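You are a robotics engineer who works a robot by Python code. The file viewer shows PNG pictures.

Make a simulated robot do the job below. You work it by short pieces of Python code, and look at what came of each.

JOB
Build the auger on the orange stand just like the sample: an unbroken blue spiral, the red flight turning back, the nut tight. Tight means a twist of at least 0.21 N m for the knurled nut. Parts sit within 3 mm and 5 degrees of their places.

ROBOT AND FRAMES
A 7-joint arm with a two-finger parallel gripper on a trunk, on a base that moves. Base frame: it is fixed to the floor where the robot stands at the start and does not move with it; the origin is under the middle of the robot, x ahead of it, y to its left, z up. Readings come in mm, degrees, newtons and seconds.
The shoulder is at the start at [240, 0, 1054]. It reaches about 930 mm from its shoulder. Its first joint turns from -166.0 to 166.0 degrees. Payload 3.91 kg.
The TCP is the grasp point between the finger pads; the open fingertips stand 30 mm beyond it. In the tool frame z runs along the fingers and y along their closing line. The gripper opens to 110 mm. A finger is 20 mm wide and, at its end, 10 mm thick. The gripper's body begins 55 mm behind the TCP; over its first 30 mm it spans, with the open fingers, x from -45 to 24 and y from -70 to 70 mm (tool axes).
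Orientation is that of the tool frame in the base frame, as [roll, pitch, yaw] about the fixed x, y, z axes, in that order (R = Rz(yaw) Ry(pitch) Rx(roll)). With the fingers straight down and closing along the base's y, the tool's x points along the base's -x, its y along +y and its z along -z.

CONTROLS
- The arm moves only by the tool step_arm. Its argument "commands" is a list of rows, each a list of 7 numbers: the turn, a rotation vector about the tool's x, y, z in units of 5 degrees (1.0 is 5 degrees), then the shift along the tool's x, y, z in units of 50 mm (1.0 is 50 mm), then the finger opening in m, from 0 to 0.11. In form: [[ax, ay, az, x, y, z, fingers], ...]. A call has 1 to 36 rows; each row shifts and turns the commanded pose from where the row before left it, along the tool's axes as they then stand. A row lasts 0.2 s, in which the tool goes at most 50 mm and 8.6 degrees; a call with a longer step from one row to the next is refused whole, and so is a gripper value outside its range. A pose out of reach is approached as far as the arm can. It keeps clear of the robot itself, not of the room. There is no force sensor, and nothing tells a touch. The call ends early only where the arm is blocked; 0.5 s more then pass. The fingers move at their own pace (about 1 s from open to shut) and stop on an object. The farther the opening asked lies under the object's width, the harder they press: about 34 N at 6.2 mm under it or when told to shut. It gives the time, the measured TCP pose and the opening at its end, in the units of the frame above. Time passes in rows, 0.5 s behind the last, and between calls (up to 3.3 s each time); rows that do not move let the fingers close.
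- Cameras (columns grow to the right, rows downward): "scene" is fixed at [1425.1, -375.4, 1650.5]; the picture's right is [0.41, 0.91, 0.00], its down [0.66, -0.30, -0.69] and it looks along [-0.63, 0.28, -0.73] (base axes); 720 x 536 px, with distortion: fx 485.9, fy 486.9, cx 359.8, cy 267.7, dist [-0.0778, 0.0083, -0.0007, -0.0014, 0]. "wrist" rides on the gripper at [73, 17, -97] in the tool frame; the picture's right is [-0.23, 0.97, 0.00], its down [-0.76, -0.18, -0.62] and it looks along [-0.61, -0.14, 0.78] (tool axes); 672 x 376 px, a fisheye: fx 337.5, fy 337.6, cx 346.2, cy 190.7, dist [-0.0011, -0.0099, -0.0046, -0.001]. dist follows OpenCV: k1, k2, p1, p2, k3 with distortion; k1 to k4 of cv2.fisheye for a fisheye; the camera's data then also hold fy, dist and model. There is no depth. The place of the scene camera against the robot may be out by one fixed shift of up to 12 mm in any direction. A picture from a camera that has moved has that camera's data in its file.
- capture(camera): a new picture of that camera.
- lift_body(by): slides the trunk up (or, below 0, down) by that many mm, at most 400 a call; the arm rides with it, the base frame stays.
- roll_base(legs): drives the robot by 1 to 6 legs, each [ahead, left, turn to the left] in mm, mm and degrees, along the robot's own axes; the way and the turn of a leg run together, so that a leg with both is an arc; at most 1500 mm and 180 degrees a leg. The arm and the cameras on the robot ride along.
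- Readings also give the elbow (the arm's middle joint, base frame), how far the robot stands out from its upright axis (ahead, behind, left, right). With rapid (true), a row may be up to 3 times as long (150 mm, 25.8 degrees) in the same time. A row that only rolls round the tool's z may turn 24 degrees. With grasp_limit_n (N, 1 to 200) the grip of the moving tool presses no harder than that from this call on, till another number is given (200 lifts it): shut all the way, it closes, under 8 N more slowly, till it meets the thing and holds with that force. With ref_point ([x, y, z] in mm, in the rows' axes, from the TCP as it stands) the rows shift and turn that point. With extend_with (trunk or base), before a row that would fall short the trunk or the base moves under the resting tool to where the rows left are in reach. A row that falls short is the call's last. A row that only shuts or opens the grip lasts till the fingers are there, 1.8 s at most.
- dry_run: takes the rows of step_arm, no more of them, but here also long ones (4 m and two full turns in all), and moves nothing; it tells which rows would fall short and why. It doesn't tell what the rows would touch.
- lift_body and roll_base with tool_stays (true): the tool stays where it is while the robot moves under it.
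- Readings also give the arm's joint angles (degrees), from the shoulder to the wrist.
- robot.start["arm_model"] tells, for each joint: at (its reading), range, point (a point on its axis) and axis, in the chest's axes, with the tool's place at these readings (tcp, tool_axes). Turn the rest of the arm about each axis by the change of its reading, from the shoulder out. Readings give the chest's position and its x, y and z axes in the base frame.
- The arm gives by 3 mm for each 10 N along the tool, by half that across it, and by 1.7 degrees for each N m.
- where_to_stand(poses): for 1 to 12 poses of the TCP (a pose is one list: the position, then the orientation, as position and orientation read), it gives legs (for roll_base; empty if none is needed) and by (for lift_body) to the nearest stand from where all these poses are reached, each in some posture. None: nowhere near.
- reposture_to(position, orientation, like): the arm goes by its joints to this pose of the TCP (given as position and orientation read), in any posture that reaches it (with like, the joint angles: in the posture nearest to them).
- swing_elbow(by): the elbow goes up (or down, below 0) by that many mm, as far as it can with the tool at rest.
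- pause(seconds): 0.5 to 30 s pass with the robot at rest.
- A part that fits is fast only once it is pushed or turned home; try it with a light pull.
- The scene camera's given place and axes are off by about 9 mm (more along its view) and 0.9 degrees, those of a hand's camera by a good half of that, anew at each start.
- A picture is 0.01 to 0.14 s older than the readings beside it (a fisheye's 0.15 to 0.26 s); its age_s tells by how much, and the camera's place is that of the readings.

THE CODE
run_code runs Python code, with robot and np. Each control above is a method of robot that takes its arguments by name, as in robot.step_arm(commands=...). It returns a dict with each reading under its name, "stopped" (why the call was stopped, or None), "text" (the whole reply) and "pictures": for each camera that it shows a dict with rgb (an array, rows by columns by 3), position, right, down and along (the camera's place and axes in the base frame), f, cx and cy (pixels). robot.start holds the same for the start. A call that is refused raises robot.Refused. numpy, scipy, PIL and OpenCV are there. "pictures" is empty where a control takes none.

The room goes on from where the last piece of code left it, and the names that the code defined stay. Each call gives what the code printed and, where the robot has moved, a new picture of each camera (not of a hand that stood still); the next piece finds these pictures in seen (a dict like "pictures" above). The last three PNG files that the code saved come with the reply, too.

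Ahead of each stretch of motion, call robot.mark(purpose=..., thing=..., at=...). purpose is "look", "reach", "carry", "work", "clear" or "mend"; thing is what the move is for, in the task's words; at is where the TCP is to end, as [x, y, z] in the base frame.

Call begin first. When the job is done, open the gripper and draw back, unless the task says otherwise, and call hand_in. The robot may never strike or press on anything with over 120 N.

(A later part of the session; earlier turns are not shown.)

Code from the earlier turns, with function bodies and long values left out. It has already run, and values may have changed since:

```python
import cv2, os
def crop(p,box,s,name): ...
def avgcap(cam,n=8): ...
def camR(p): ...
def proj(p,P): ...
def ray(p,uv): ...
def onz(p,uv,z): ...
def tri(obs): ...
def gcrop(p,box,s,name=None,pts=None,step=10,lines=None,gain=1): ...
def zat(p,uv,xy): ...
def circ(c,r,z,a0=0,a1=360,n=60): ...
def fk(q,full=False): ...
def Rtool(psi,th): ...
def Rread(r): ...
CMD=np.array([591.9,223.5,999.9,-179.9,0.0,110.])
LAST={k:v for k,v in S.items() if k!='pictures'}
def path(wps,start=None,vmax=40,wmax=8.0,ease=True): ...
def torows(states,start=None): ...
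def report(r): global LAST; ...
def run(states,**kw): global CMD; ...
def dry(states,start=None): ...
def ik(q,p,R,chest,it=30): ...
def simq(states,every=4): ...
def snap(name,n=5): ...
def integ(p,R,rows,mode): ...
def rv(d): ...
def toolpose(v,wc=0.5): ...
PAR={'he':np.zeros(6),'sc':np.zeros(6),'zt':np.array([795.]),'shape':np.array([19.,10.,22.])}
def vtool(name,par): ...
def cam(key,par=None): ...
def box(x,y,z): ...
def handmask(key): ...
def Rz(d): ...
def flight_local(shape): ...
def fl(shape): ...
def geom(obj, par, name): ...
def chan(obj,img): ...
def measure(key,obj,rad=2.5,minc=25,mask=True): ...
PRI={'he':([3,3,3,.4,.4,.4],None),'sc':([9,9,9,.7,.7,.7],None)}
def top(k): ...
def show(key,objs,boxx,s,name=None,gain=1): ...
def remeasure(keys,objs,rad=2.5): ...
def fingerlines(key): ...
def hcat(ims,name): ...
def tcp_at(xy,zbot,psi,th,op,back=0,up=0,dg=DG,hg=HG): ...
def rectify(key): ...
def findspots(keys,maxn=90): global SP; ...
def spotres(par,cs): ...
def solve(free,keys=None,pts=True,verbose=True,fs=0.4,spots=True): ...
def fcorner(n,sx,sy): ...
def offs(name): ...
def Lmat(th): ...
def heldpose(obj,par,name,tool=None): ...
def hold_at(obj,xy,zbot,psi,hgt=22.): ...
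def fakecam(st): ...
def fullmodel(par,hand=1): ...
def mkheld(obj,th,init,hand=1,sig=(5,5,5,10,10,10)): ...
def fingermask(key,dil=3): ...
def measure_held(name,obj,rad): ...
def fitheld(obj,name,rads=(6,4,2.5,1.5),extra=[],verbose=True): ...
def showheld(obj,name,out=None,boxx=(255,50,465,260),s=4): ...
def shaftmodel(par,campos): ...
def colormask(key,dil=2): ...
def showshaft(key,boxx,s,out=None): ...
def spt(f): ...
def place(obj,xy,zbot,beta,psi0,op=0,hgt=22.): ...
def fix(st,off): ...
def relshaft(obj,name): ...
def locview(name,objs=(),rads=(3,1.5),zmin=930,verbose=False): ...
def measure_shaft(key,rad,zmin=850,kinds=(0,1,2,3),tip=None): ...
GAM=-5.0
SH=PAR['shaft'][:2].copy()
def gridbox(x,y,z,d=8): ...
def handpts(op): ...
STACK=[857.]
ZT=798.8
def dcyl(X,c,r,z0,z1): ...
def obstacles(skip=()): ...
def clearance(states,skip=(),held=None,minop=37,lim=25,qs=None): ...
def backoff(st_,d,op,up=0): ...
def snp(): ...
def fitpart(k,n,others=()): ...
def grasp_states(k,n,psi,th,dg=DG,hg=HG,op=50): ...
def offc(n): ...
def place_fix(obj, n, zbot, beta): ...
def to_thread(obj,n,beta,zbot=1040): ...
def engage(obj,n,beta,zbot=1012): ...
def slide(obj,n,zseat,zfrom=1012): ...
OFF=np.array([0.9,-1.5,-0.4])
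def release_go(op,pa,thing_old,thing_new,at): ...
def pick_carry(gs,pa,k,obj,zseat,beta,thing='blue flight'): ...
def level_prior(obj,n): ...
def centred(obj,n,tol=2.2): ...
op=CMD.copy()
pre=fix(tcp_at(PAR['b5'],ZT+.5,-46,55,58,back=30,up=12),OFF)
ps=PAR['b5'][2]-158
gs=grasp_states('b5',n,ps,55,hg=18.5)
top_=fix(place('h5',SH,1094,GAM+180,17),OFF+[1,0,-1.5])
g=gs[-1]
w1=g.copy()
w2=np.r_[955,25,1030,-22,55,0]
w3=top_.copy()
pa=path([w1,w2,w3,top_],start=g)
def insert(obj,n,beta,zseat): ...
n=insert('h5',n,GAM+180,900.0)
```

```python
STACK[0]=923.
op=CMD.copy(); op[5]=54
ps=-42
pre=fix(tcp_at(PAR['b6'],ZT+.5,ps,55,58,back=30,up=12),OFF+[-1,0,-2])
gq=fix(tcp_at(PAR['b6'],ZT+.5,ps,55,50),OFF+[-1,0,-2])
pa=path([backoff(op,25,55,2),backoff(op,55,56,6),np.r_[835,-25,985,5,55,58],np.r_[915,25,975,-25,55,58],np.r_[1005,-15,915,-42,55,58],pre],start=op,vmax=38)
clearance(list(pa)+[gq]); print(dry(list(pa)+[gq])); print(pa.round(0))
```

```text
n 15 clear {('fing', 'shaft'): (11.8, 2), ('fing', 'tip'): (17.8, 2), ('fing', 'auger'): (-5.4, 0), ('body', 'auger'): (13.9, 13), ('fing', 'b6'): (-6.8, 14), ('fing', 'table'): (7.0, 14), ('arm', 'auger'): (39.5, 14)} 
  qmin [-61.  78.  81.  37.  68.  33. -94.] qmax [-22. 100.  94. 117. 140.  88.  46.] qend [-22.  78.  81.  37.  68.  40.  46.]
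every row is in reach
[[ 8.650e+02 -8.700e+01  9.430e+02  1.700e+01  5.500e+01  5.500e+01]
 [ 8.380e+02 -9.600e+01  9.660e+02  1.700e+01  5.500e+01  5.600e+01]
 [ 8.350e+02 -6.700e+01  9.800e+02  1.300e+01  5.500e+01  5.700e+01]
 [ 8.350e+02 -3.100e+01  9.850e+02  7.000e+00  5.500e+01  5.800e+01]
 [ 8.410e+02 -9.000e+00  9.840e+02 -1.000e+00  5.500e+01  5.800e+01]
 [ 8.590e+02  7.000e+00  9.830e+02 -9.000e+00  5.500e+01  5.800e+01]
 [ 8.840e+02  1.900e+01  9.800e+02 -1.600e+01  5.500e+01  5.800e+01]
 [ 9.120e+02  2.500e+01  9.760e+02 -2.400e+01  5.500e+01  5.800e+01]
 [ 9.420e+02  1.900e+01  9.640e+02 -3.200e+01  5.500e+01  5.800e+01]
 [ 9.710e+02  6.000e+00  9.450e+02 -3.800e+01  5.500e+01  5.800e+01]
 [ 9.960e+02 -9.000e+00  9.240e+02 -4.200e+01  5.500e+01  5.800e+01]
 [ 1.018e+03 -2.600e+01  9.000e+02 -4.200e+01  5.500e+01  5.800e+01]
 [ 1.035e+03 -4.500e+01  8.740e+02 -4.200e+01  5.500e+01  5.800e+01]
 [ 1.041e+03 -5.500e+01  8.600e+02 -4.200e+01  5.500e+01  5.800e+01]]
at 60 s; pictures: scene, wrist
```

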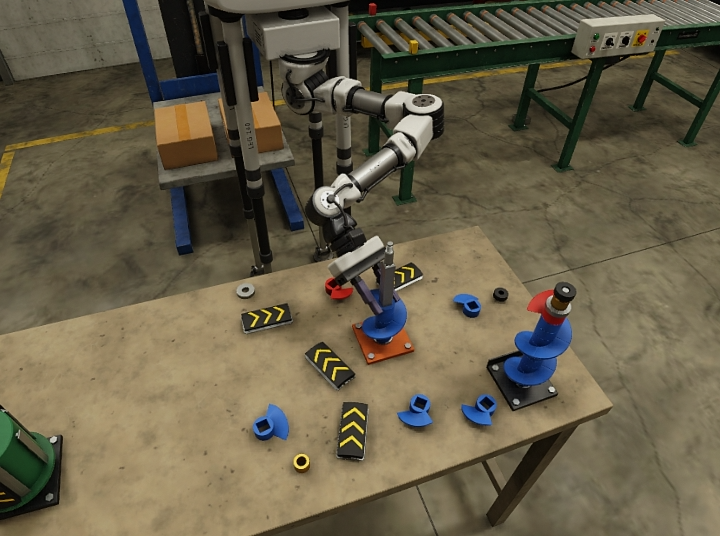

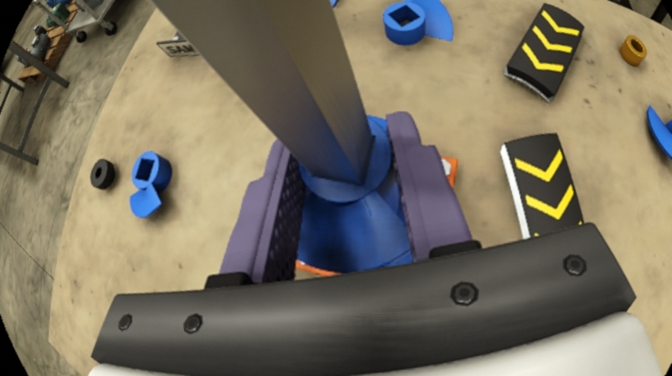

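```python
np.set_printoptions(suppress=True)
pre=fix(tcp_at(PAR['b6'],ZT+.5,ps,55,58,back=18,up=20),OFF+[-1,0,-2])
pa=path([backoff(op,28,55,2),backoff(op,62,56,6),np.r_[830,-25,985,5,55,58],np.r_[915,28,980,-25,55,58],np.r_[1012,-16,920,-42,55,58],pre],start=op,vmax=38)
clearance(pa)
release_go(op,pa,'blue flight','blue flight',gq)
n=snp(); fitpart('b6',n); show((n,'w'),['b6'],(240,50,460,260),4,'a.png')
gs=grasp_states('b6',n,ps,55,dg=21,hg=18.0); clearance(gs,skip=('b6',))
mkheld('h6',55,[17.2,.1,-8.2,PAR['b6'][2]-ps,0,0])
top_=fix(place('h6',SH,1094,GAM-90,-87),OFF+[.3,0,-1.5]); g=gs[-1]
w1=g.copy(); w1[2]+=50; w1[:2]+=[-5,4]; w2=np.r_[1000,-45,1030,-60,55,0]; w3=top_.copy(); w3[:3]+=[50,5,0]; w3[3]+=8
pa=path([w1,w2,w3,top_],start=g); clearance(pa,skip=('b6',),held='h6'); print(dry(list(gs)+list(pa)))
```

```text
n 14 clear {('fing', 'shaft'): (12.8, 0), ('fing', 'tip'): (18.8, 0), ('fing', 'auger'): (-5.0, 0), ('body', 'auger'): (14.2, 13), ('fing', 'b6'): (18.5, 13)} 
  qmin [-61.  80.  83.  46.  70.  34. -94.] qmax [-27. 100.  94. 118. 140.  88.  39.] qend [-27.  80.  83.  46.  70.  40.  39.]
t 61.2 stopped None pos [880.4, -85.1, 930.2] dpos [ 1.8 -2.1 -1.6] drot [-0.34  0.11 -0.04] open 53.9 q [-36.2, 95.9, 95.4, 104.1, 140.7, 81.6, -92.5] elbow [550.8, 185.9, 1086.8] chest [139.1, -0.6, 1054.7]
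t 64.5 stopped None pos [1048.5, -62.2, 861.2] dpos [ 0.1 -0.3 -0.3] drot [-0.  -0.   0.3] open 57.5 q [-27.1, 79.5, 81.4, 46.2, 73.3, 40.3, 37.8] elbow [572.9, 131.7, 993.3] chest [139.0, -0.5, 1055.0]
b6 [1070.59  -83.72  -49.8 ] +- [0.5  0.49 0.82]
{'v28w:b6': (47, 0.26)} spot rms None
moved [-0.89  0.49 -0.24] offs [array([ 0.2 , -0.71, -0.73]), array([-0.  ,  0.06,  0.24])]
n 7 clear {('body', 'auger'): (13.6, 1), ('fing', 'table'): (5.7, 6), ('arm', 'auger'): (38.8, 3), ('body', 'table'): (24.9, 3)} 
  qmin [-27.  77.  79.  38.  71.  40.  39.] qmax [-22.  79.  81.  45.  73.  40.  45.] qend [-22.  77.  79.  38.  71.  40.  45.]
n 11 clear {('fing', 'table'): (24.7, 0), ('body', 'auger'): (13.7, 1), ('held', 'table'): (20.1, 0), ('arm', 'auger'): (47.0, 0), ('fing', 'tip'): (20.7, 9), ('held', 'tip'): (16.1, 9)} 
  qmin [-33.  79.  64.  34.  52.  41.  37.] qmax [-24.  99.  81.  50.  73.  89.  62.] qend [-33.  96.  64.  50.  52.  89.  60.]
every row is in reach
at 64 s; pictures: scene, wrist, a.png
```

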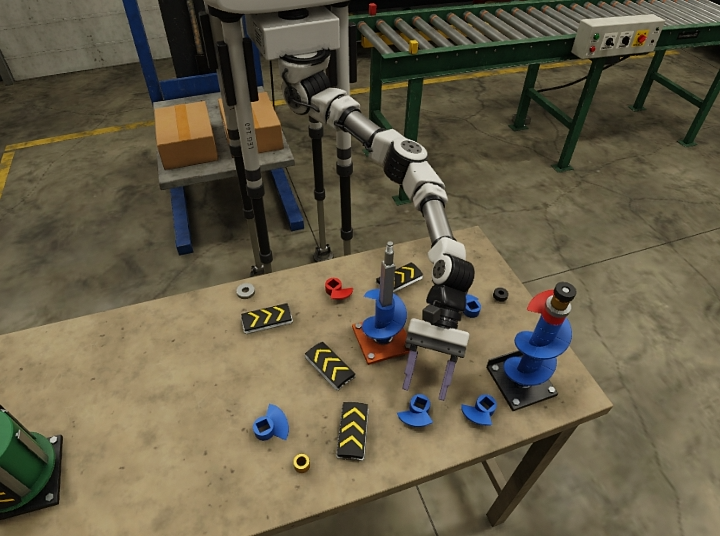

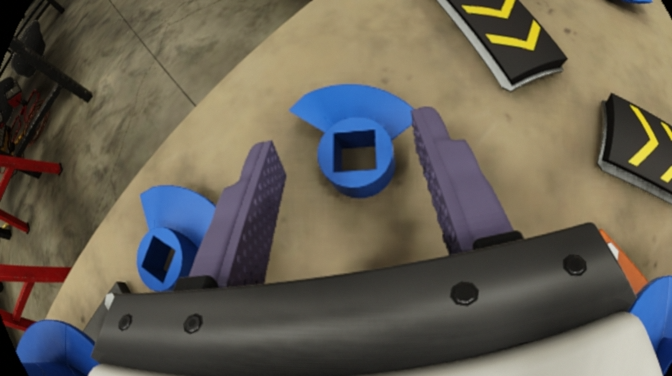

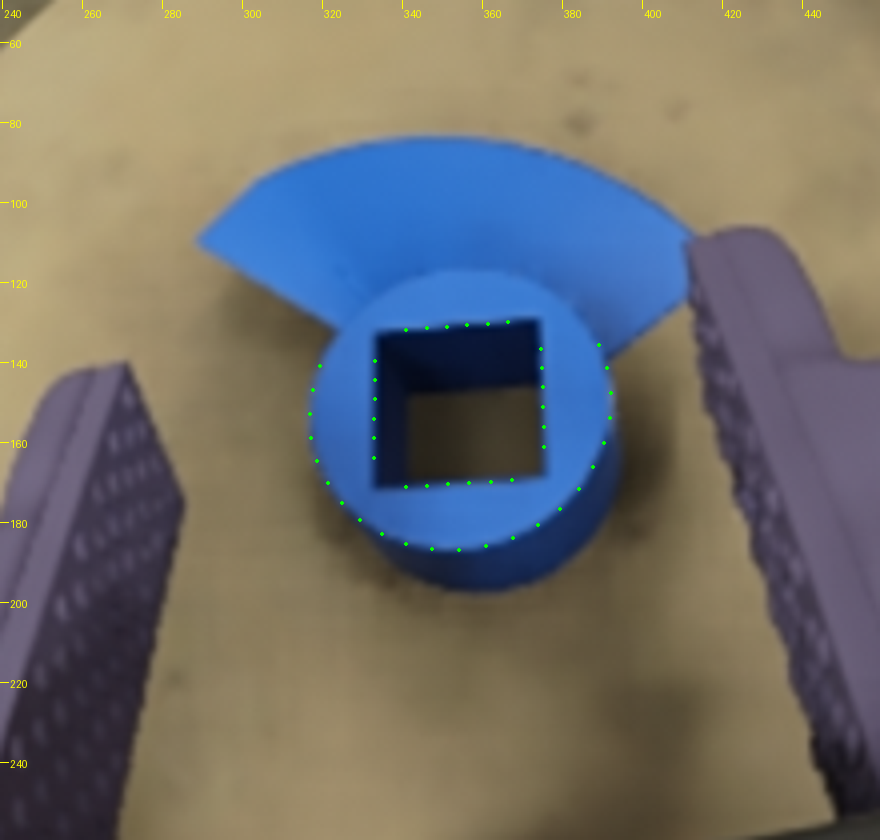

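```python
n=pick_carry(gs,pa,'b6','h6',923,GAM-90)
```

```text
t 66.5 stopped None pos [1057.4, -70.8, 828.8] dpos [-0.2  0.7 -1.1] drot [0.02 0.11 0.12] open 36.4 q [-22.6, 77.0, 79.4, 38.7, 71.6, 39.9, 44.0] elbow [578.7, 104.9, 981.1] chest [139.1, -0.6, 1055.0]
h6 [17.52  0.08 -7.61 -8.2   0.2  -0.37] +- [0.09 0.06 0.25 0.17 0.2  0.18]
{'v29w:h6': (110, 0.22)} spot rms None
t 69.3 stopped None pos [893.7, -61.9, 1124.6] dpos [ 0.7 -2.1 -1.5] drot [ 0.11 -0.11  0.16] open 36.4 q [-33.0, 95.5, 63.5, 51.0, 52.5, 89.0, 59.6] elbow [558.1, 168.4, 1104.5] chest [139.4, 1.2, 1055.2]
h6 [17.59  0.05 -7.73 -8.19  0.31 -0.38] +- [0.09 0.07 0.25 0.18 0.21 0.18]
{'v30w:h6': (104, 0.29)} spot rms None
hub top [ 895.2  -80.1 1117.5] bottom-shaft [ 0.2 -1.7] top-shaft [ 0.05 -1.59] zbot 1095.5 beta -95.2 tilt [-0.4  0.3]
in-hand change [ 0.07 -0.03 -0.12  0.02  0.11 -0.01] (array([ 1.21108444, -2.71214055, -0.8858712 ]), array([ 0.08264003, -0.05716505,  0.18896963]))
at 69 s; pictures: scene, wrist, a.png
```

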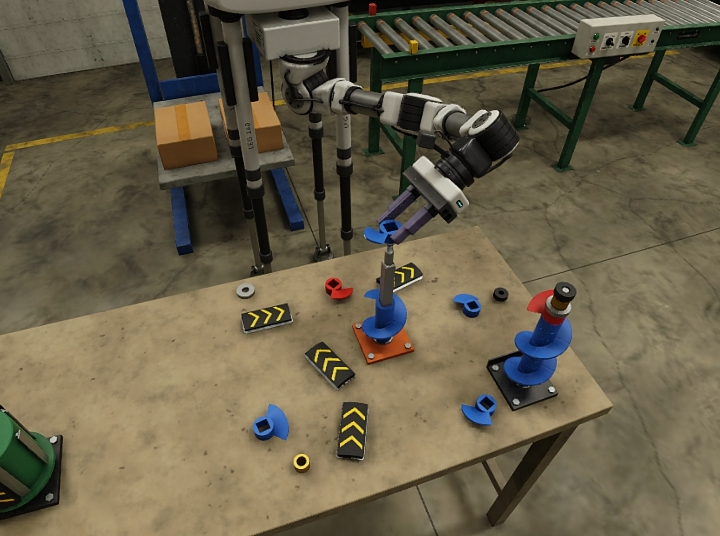

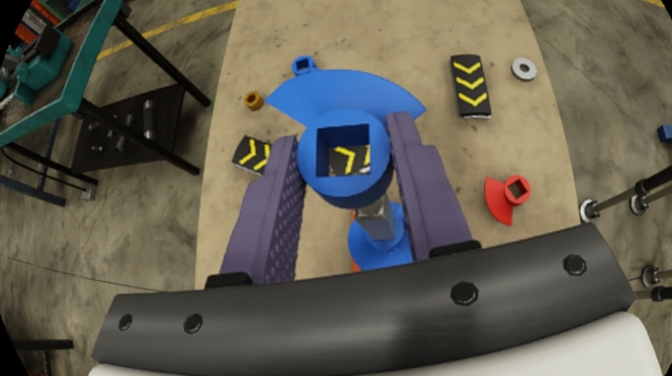

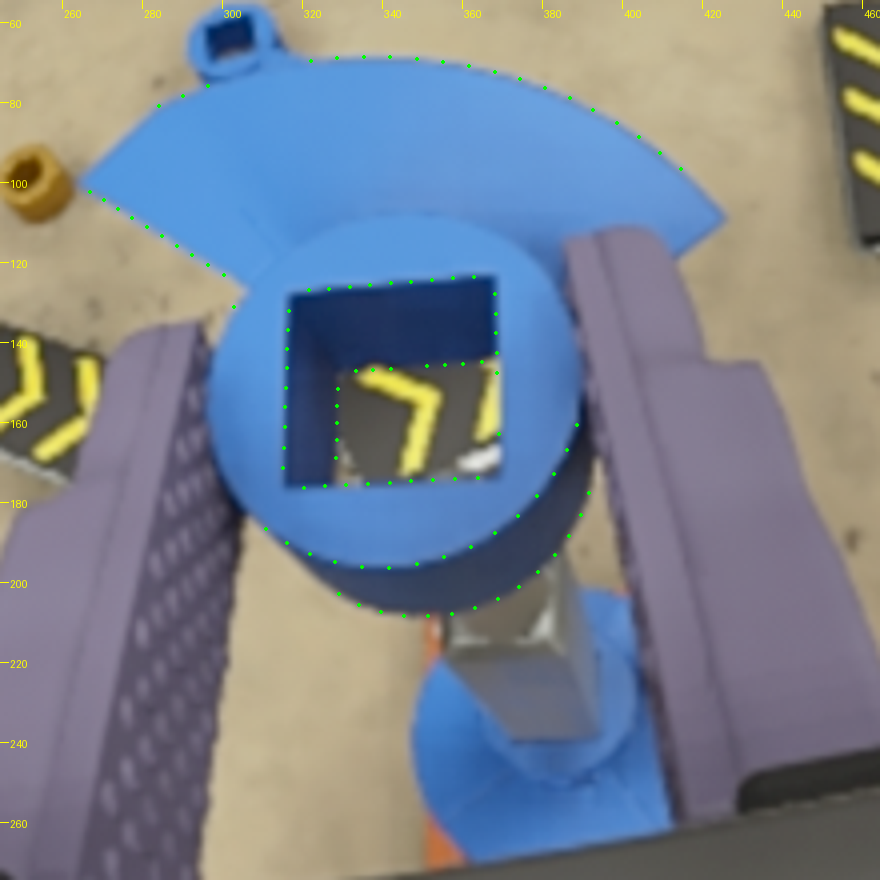

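```python
level_prior('h6',n); n=insert('h6',n,GAM-90,922.0)
```

```text
h6 [17.57  0.07 -7.58 -8.26  0.08 -0.14] +- [0.09 0.06 0.22 0.17 0.12 0.12]
{'v30w:h6': (105, 0.33)} spot rms None
step [ -0.2   1.6 -55.6   0.3  -0.1   0. ]
t 70.6 stopped None pos [893.1, -59.5, 1068.5] dpos [ 0.2 -1.2 -2. ] drot [ 0.05 -0.17 -0.02] open 36.4 q [-35.6, 89.9, 65.2, 56.8, 54.6, 85.3, 61.0] elbow [551.7, 184.1, 1068.0] chest [139.3, 1.2, 1055.2]
h6 [17.48  0.02 -7.4  -8.27  0.11 -0.07] +- [0.11 0.06 0.24 0.17 0.13 0.13]
{'v31w:h6': (83, 0.3)} spot rms None
n_v31 [ 0.82 -0.76  0.64  0.01 -0.01  0.01] +- [0.11 0.22 0.4  0.1  0.1  0.1 ]
{'v31w:shaftw': (20, 0.21)} spot rms None
hub top [ 895.7  -77.9 1062.1] bottom-shaft [0.66 0.66] top-shaft [0.55 0.65] zbot 1040.1 beta -95.2 tilt [-0.3 -0. ]
(array([ 1.8925701 , -2.13545098, -0.9437819 ]), array([ 0.02640148, -0.15670036, -0.0413957 ]))
centred True
t 71.9 stopped None pos [893.6, -59.8, 1040.9] dpos [ 1.4 -0.9 -1.5] drot [-0.05 -0.12 -0.25] open 36.4 q [-36.6, 87.3, 66.2, 59.0, 55.5, 83.7, 61.9] elbow [549.9, 189.5, 1048.4] chest [139.3, 1.0, 1055.2]
hub top [ 894.7  -77.4 1033.1] bottom-shaft [-0.36  1.16] top-shaft [-0.43  1.17] zbot 1011.1 beta -95.2 tilt [-0.2  0. ]
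in-hand change [-0.09 -0.02  0.16 -0.02 -0.    0.02] (array([ 1.56931255, -1.04480377, -1.98801983]), array([-0.03713606, -0.06927307, -0.26192369]))
engaged True
t 73.6 stopped None pos [892.6, -61.1, 953.0] dpos [ 0.4 -2.2  0.6] drot [-0.15 -0.12 -0.35] open 36.4 q [-38.4, 79.6, 69.4, 62.1, 59.0, 79.5, 66.3] elbow [540.7, 196.1, 1000.6] chest [139.1, 1.1, 1055.3]
at 74 s; pictures: scene, wrist, b.png, a.png
```

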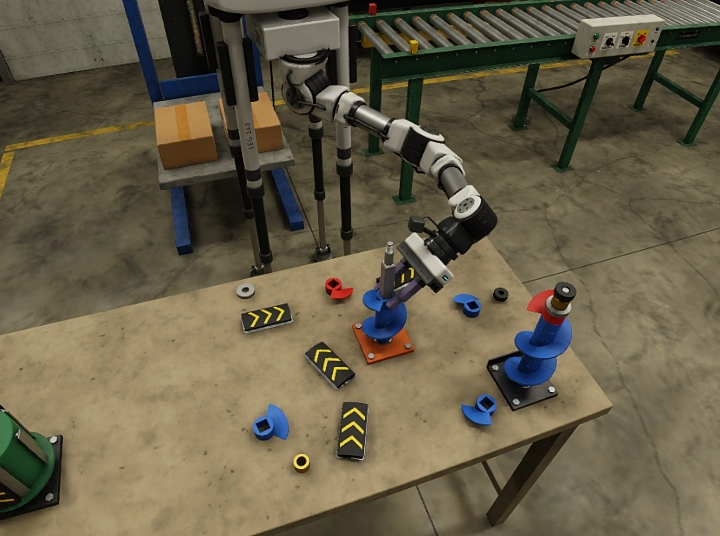

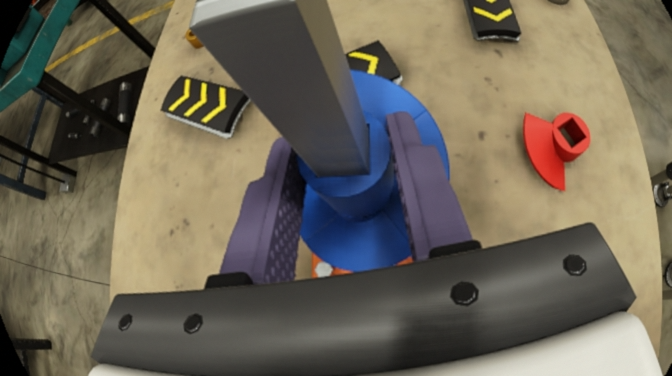

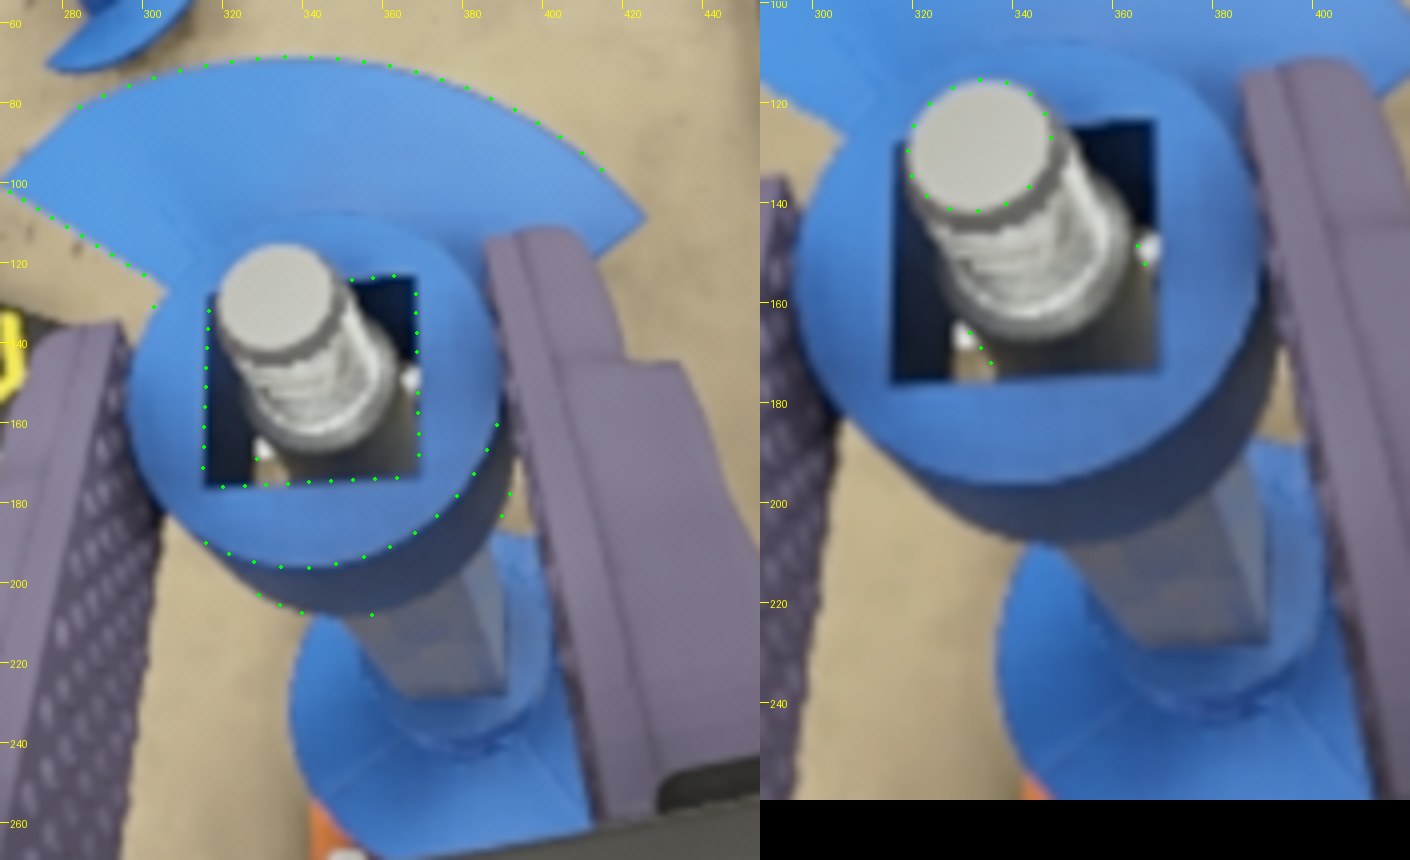

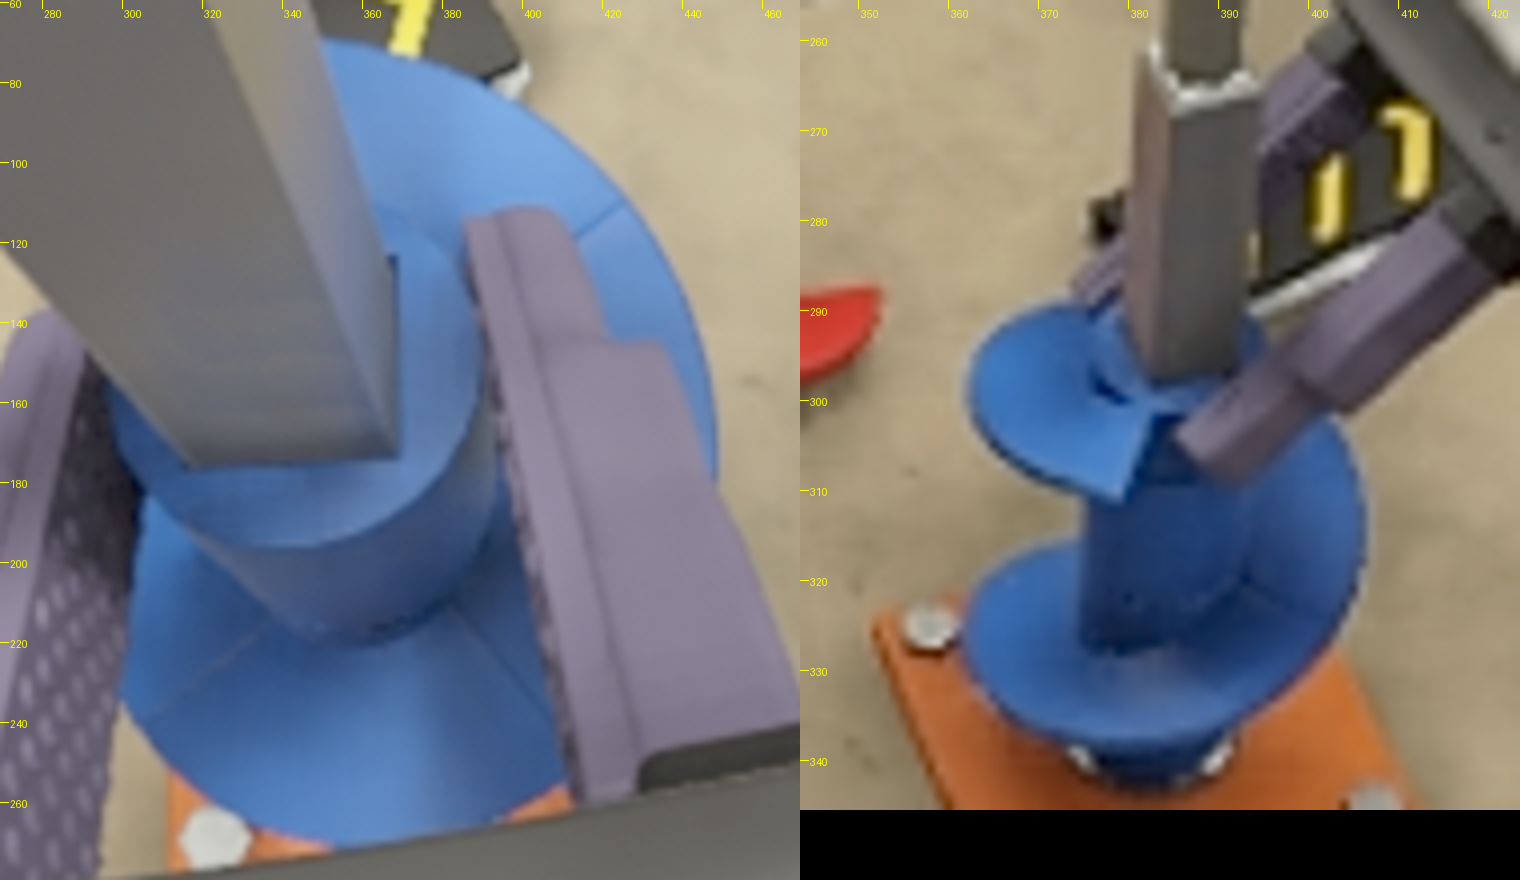

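```python
STACK[0]=945.
op=CMD.copy(); op[5]=54
out=path([backoff(op,28,55,2),backoff(op,60,56,4),np.r_[825,-20,990,-58,55,58],np.r_[790,-150,960,-10,53,58]],start=op); clearance(out)
def plan_b8(B,dl):
    ps=PAR['b8'][2]-dl; st0=out[-1].copy(); st0[:3]+=B
    pre=tcp_at(PAR['b8'],ZT+.5,ps,52,58,back=25,up=15); g=tcp_at(PAR['b8'],ZT+.5,ps,52,50)
    p1=path([np.r_[1010,-455,950,60,52,58],pre,g],start=st0)
    w1=g.copy(); w1[2]+=45; tp=tcp_at(SH,1094,GAM-dl,52,0); w3=tp.copy(); w3[:3]+=[8,-45,0]; w3[3]+=14
    p2=path([w1,np.r_[945,-270,1040,55,52,0],w3,tp],start=g); p3=path([tcp_at(SH,944,GAM-dl,52,0)],start=tp)
    return np.vstack([p1,p2,p3])
for B,dl in [((190,-350,90),-10),((190,-350,0),-10),((200,-400,90),-12),((170,-300,90),-8),((190,-350,90),-20)]:
    B=np.array(B,float); s_=plan_b8(B,dl); s_[:,:3]-=B; print(B,dl,dry(np.vstack([out,s_])))
```

```text
n 13 clear {('fing', 'shaft'): (11.8, 0), ('fing', 'tip'): (17.8, 0), ('fing', 'auger'): (-6.5, 0)} 
  qmin [-65.  80.  68.  59.  57.  42. -77.] qmax [-39.  95.  88. 123. 136.  84.  67.] qend [-44.  95.  88. 122. 136.  72. -77.]
[ 190. -350.   90.] -10 every row is in reach
[ 190. -350.    0.] -10 every row is in reach
[ 200. -400.   90.] -12 every row is in reach
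[ 170. -300.   90.] -8 every row is in reach
[ 190. -350.   90.] -20 every row is in reach
at 74 s; pictures: scene, wrist
```

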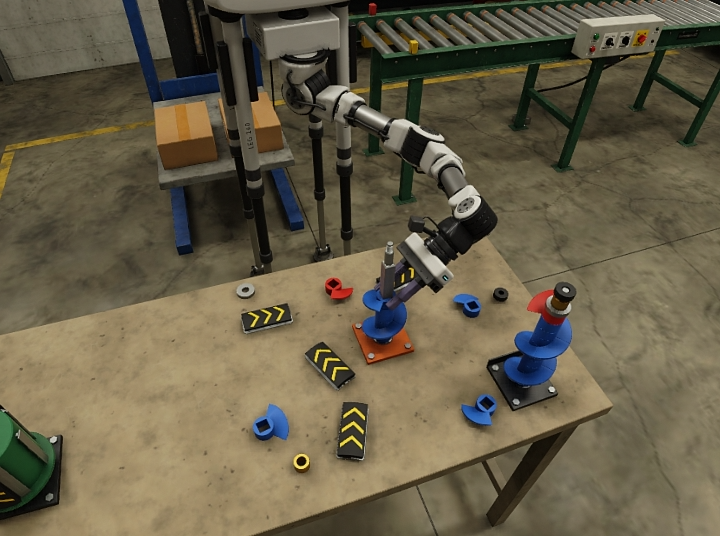

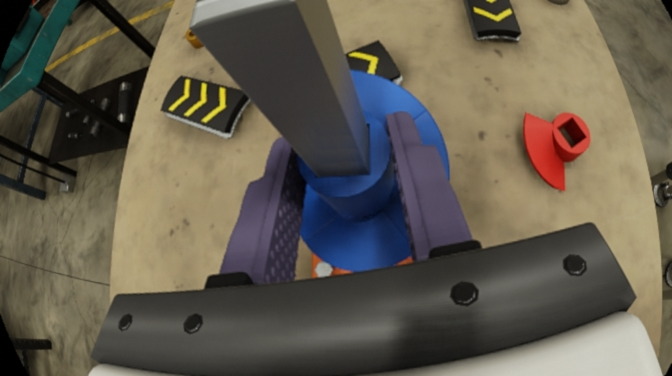

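```python
release_go(op,out,'blue flight','blue flight',tcp_at(PAR['b8'],ZT,106,52,0))
def rebase(r,before):
    # the commanded pose rides with the base
    global CMD
    a=np.array(before['robot x, y, heading']); b=np.array(r['robot x, y, heading']); dh=b[2]-a[2]
    CMD=CMD.copy(); CMD[:2]=b[:2]+Rz(dh)[:2,:2]@(CMD[:2]-a[:2]); CMD[3]+=dh; report(r); print(a,b,r['text'][:200] if r['stopped'] else '')
bef=dict(LAST); r=robot.roll_base(legs=[[190,-350,0]]); rebase(r,bef); print(r['text'])
n=snp()
```

```text
t 74.6 stopped None pos [892.6, -60.1, 950.8] dpos [ 0.4 -1.2 -1.6] drot [-0.15 -0.12  0.25] open 53.5 q [-38.7, 79.4, 69.5, 62.7, 59.2, 78.9, 65.8] elbow [538.8, 196.4, 1001.4] chest [139.3, 1.2, 1055.2]
t 77.6 stopped None pos [790.2, -149.1, 960.0] dpos [0.2 0.9 0. ] drot [ 0.01 -0.31  0.08] open 57.8 q [-44.1, 92.6, 87.0, 122.7, 137.3, 73.8, -76.0] elbow [525.7, 226.1, 1073.3] chest [140.5, 0.2, 1055.5]
t 81.1 stopped None pos [976.9, -487.7, 960.1] dpos [0.6 1.3 0.1] drot [ 0.08 -0.22 -0.14] open 57.8 q [-44.1, 92.6, 87.1, 122.7, 137.2, 73.7, -75.8] elbow [707.7, -115.4, 1073.2] chest [326.4, -342.8, 1056.4]
[ 0.4  0.4 -0.2] [ 185.9 -342.7    0.1] 
clock: 81.1
position: [976.9, -487.7, 960.1]
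orientation: [-179.8, -53.2, -10.0]
opening: 57.8
joint angles: [-44.1, 92.6, 87.1, 122.7, 137.2, 73.7, -75.8]
elbow: [707.7, -115.4, 1073.2]
trunk travel left (down, up): [-571.0, 111.0]
robot x, y, heading: [185.9, -342.7, 0.1]
stands out: [825.0, 340.0, 340.0, 340.0]
chest position: [326.4, -342.8, 1056.4]
chest axes: [[1.0, 0.0057, -0.0002], [-0.0057, 1.0, 0.0002], [0.0002, -0.0002, 1.0]]
at 81 s; pictures: scene, wrist
```

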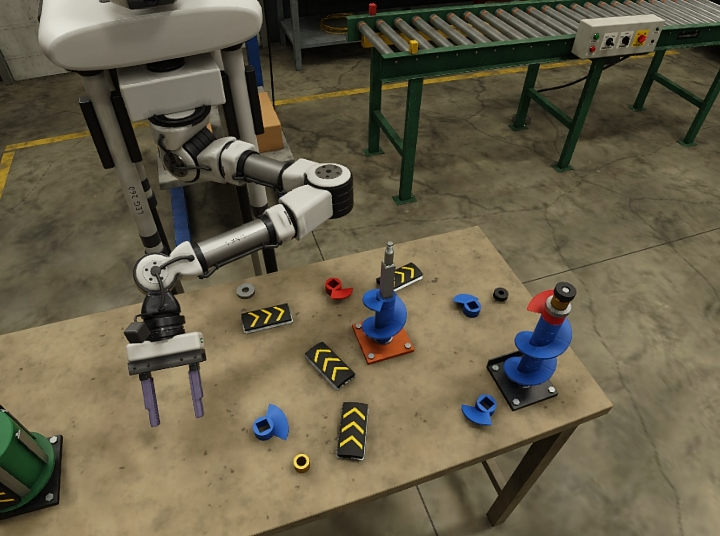

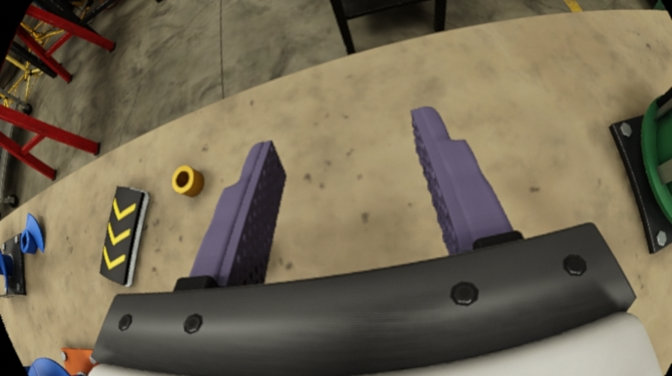

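```python
s=cam(('v0','s')); print('green base',onz(s,[(60,436),(58,505),(0,520)],ZT+8).round(0))
ps=106
OFF=np.array([0.7,0.3,-0.5])
pre=fix(tcp_at(PAR['b8'],ZT+.5,ps,52,58,back=25,up=15),OFF)
pa=path([np.r_[1005,-455,930,55,52,58],pre]); clearance(pa); t_=dry(pa); print(t_)
assert t_=='every row is in reach'
run(pa); n=snp(); PRI['b8']=None
fitpart('b8',n); show((n,'w'),['b8'],(240,50,460,260),4,'a.png')
```

```text
green base [[ 868. -725.  807.]
 [ 999. -733.  807.]
 [ 990. -827.  807.]]
n 16 clear {('fing', 'b8'): (19.4, 15)} 
  qmin [ -43.   80.   84.   57.  132.   77. -141.] qmax [-10.  93.  90. 122. 139. 135. -79.] qend [ -10.   80.   84.   57.  132.  135. -141.]
every row is in reach
t 84.7 stopped None pos [1008.2, -404.3, 860.2] dpos [ 1.3  0.6 -0.3] drot [ 0.42 -0.01  0.24] open 57.8 q [-4.4, 99.4, 122.0, 56.9, 88.8, 115.7, -149.5] elbow [785.7, -340.5, 1095.3] chest [326.5, -342.9, 1056.9]
b8 [ 996.22 -369.15   96.48] +- [0.49 0.5  0.89]
{'v35w:b8': (47, 0.29)} spot rms None
moved [-1.59  1.32  0.67] offs [array([ 1.16, -0.81,  0.5 ]), array([ 0.43, -0.08,  0.25])]
at 85 s; pictures: scene, wrist, a.png
```

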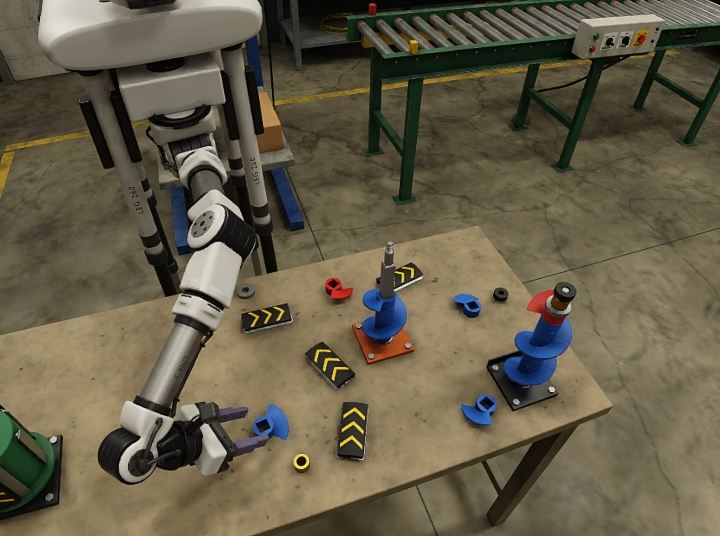

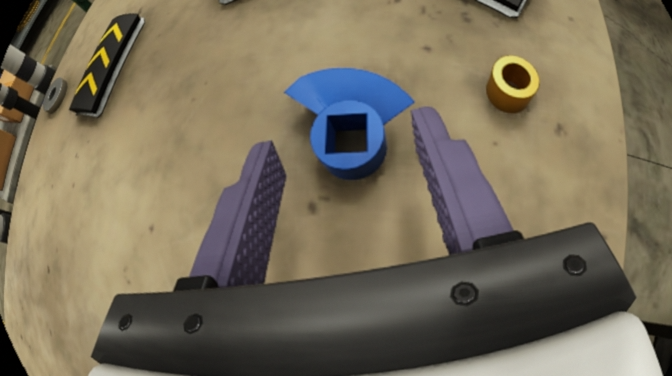

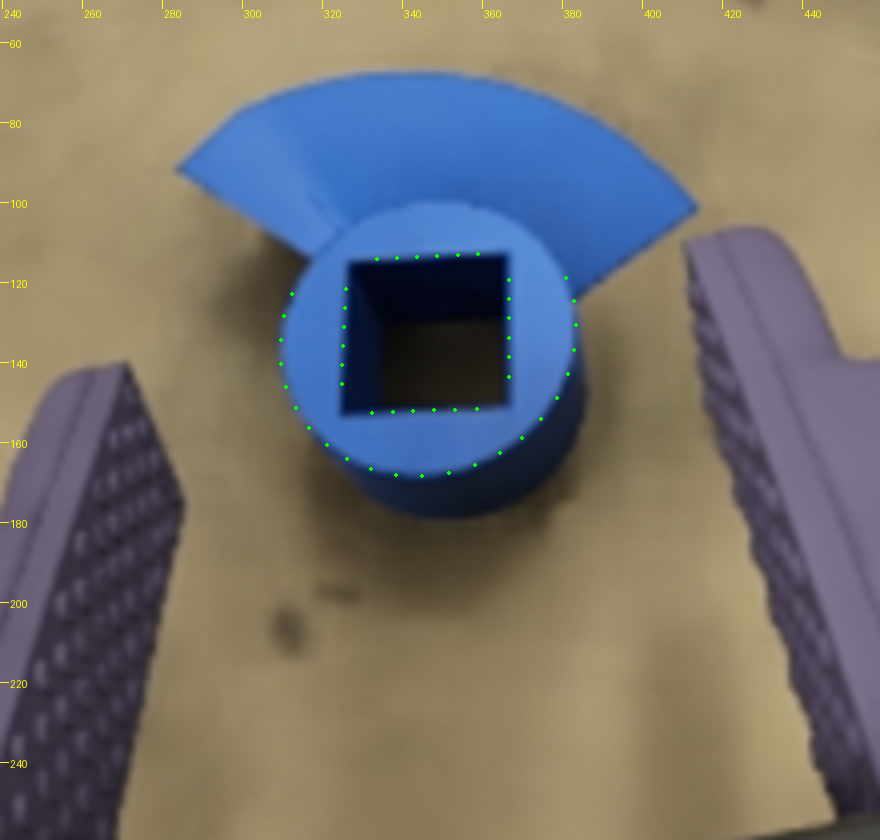

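```python
gs=grasp_states('b8',n,ps,52,dg=20.5,hg=18.3); clearance(gs,skip=('b8',))
dl=PAR['b8'][2]-ps
mkheld('h7',52,[16.2,.1,-8.9,dl,0,0])
top_=fix(place('h7',SH,1094,GAM,5),OFF+[.5,0,-1.0]); g=gs[-1]
w1=g.copy(); w1[2]+=40; w1[3]-=9; w2=np.r_[950,-275,1010,50,52,0]; w3=top_.copy(); w3[:3]+=[10,-48,0]; w3[3]+=12
pa=path([w1,w2,w3,top_],start=g); clearance(pa,skip=('b8',),held='h7'); t_=dry(list(gs)+list(pa)); print(t_)
assert t_=='every row is in reach'
n=pick_carry(gs,pa,'b8','h7',945,GAM)
```

```text
n 7 clear {('fing', 'table'): (4.4, 6)} 
  qmin [  -8.   98.  122.   58.   89.  113. -152.] qmax [  -5.   99.  123.   61.   89.  115. -150.] qend [  -8.   98.  123.   61.   89.  113. -152.]
n 15 clear {('fing', 'table'): (22.6, 0), ('held', 'table'): (18.2, 0), ('fing', 'tip'): (20.1, 13), ('held', 'tip'): (15.7, 13)} 
  qmin [-108.  101.   74.   65.   80.   41. -150.] qmax [ -9. 140. 122. 126. 106. 112. -29.] qend [-108.  118.   74.  118.   80.   42.  -29.]
every row is in reach
t 87.1 stopped None pos [1001.3, -385.1, 829.7] dpos [ 1.8 -1.2  0.2] drot [ 0.36 -0.15  0.18] open 36.7 q [-7.4, 97.9, 122.9, 60.6, 89.6, 112.9, -151.8] elbow [790.5, -324.1, 1088.0] chest [326.4, -342.9, 1056.9]
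h7 [ 15.94   0.12  -9.4  -10.47   0.37  -0.09] +- [0.14 0.08 0.43 0.17 0.22 0.34]
{'v36w:h7': (90, 0.16)} spot rms None
t 90.6 stopped None pos [877.4, -81.7, 1126.0] dpos [-0.4 -1.5 -0.4] drot [-0.04 -0.3   0.01] open 36.7 q [-97.6, 93.8, 60.5, 118.6, 96.8, 67.5, -29.9] elbow [405.5, 17.7, 1094.3] chest [326.4, -342.9, 1056.5]
h7 [ 15.84   0.05  -9.44 -10.25   0.74   0.11] +- [0.1  0.08 0.3  0.19 0.23 0.22]
{'v37w:h7': (96, 0.42)} spot rms None
hub top [ 893.   -80.2 1116.3] bottom-shaft [-2.12 -1.42] top-shaft [-2.16 -1.69] zbot 1094.3 beta -5.7 tilt [-0.1 -0.7]
in-hand change [-0.1  -0.07 -0.04  0.23  0.38  0.2 ] (array([-0.64711852, -1.33150173, -0.70006644]), array([-0.00620277, -0.27992878,  0.06313711]))
at 91 s; pictures: scene, wrist, a.png
```

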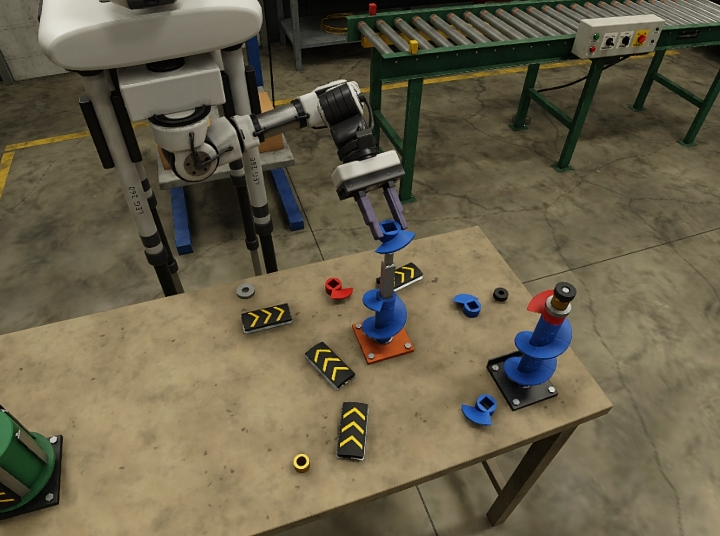

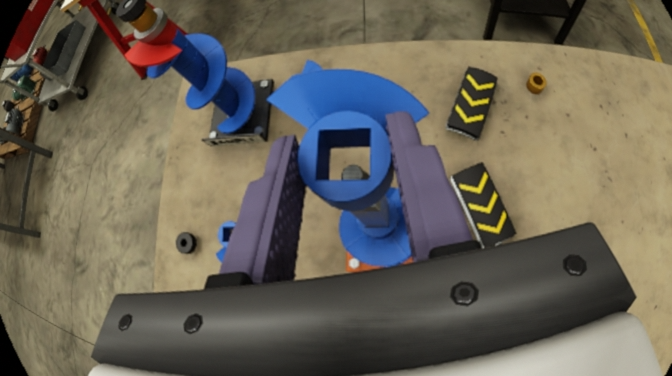

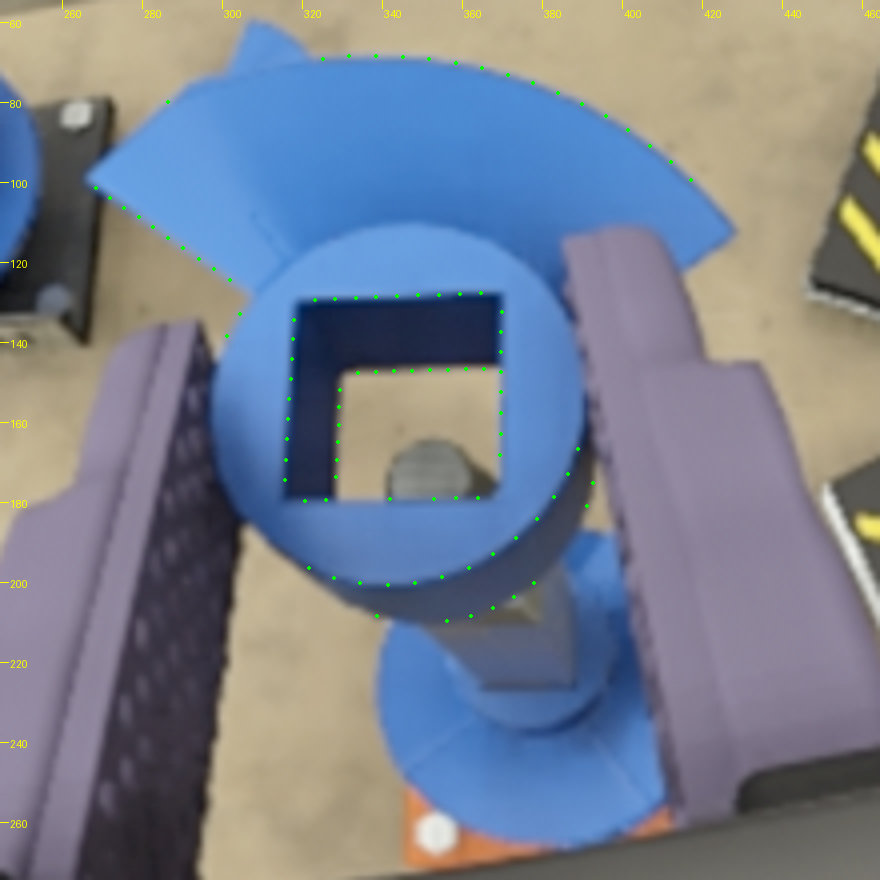

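```python
level_prior('h7',n); cm=cam((n,'w'))
gcrop(cm,(320,150,400,245),9,'a.png',lines=[proj(cm,circ(SH,5,PAR['sdim'][4])),proj(cm,np.array([[-10,10,0],[-10,-10,0],[10,-10,0]])@Rz(GAM).T+[*SH,1029.7]),proj(cm,np.array([[-10,10,0],[-10,-10,0],[10,-10,0]])@Rz(GAM).T+[*SH,945])],gain=1.4)
```

```text
h7 [ 15.92   0.26  -9.78 -10.57   0.13   0.02] +- [0.09 0.06 0.25 0.18 0.13 0.13]
{'v37w:h7': (93, 0.34)} spot rms None
at 91 s; pictures: a.png
```

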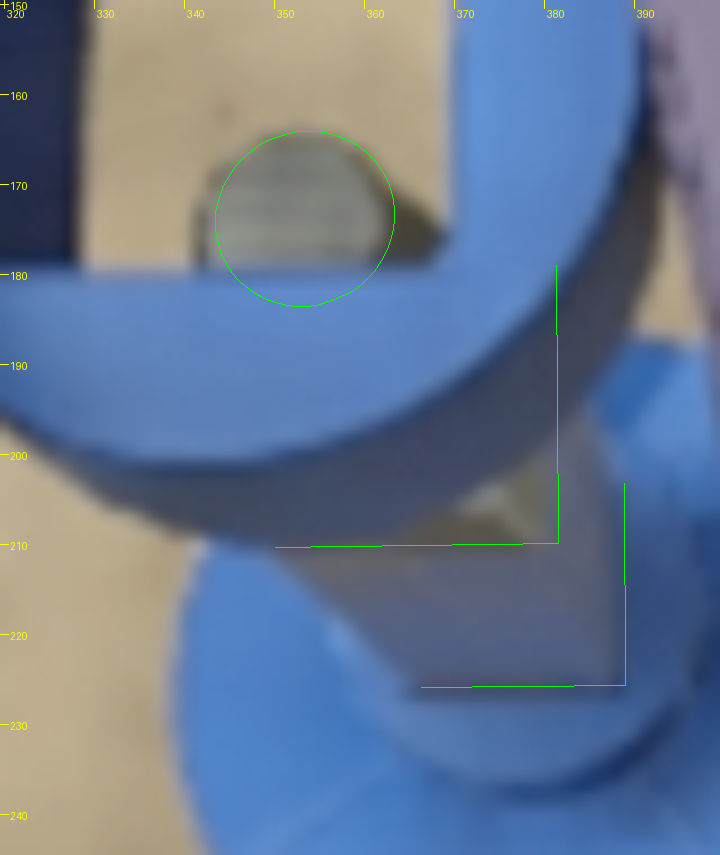

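```python
n=insert('h7',n,GAM,944.0)
```

```text
step [  2.2   1.2 -53.9   1.   -0.3   0. ]
t 92.0 stopped None pos [879.3, -80.1, 1072.4] dpos [-0.7 -1.1 -0.1] drot [-0.02 -0.46 -0.39] open 36.7 q [-98.9, 89.5, 66.4, 122.4, 103.7, 64.6, -32.0] elbow [401.4, 19.0, 1068.0] chest [326.4, -342.9, 1056.5]
h7 [ 15.95   0.2   -9.89 -10.55   0.1    0.02] +- [0.11 0.07 0.27 0.17 0.13 0.14]
{'v38w:h7': (77, 0.39)} spot rms None
n_v38 [ 0.79 -0.81 -0.09  0.    0.   -0.01] +- [0.19 0.11 0.42 0.1  0.1  0.1 ]
{'v38w:shaftw': (20, 0.23)} spot rms None
hub top [ 895.9  -78.9 1062.5] bottom-shaft [ 0.8 -0.4] top-shaft [ 0.73 -0.41] zbot 1040.5 beta -5.3 tilt [-0.2 -0. ]
(array([-0.00288178, -1.55739605, -0.1368925 ]), array([-0.04511472, -0.48530951, -0.27440773]))
centred True
t 93.3 stopped None pos [879.8, -80.2, 1045.1] dpos [ 0.5 -1.5  1.1] drot [ 0.14 -0.15 -0.16] open 36.7 q [-99.6, 87.5, 69.5, 123.9, 107.2, 63.6, -32.9] elbow [396.9, 16.4, 1054.7] chest [326.2, -343.0, 1056.6]
hub top [ 895.8  -78.  1035.3] bottom-shaft [0.52 0.58] top-shaft [0.67 0.53] zbot 1013.3 beta -4.8 tilt [ 0.4 -0.1]
in-hand change [-0.05 -0.03  0.08 -0.03 -0.    0.05] (array([ 0.78151246, -1.03224302,  1.1844468 ]), array([ 0.08772328, -0.12867583, -0.08336749]))
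engaged True
t 94.8 stopped None pos [879.6, -79.2, 979.0] dpos [ 0.3 -0.5  3. ] drot [ 0.14 -0.15 -0.16] open 36.7 q [-101.3, 81.5, 77.5, 126.5, 116.2, 60.3, -33.4] elbow [391.6, 14.8, 1011.6] chest [326.1, -343.0, 1056.6]
at 95 s; pictures: scene, wrist, b.png, a.png
```

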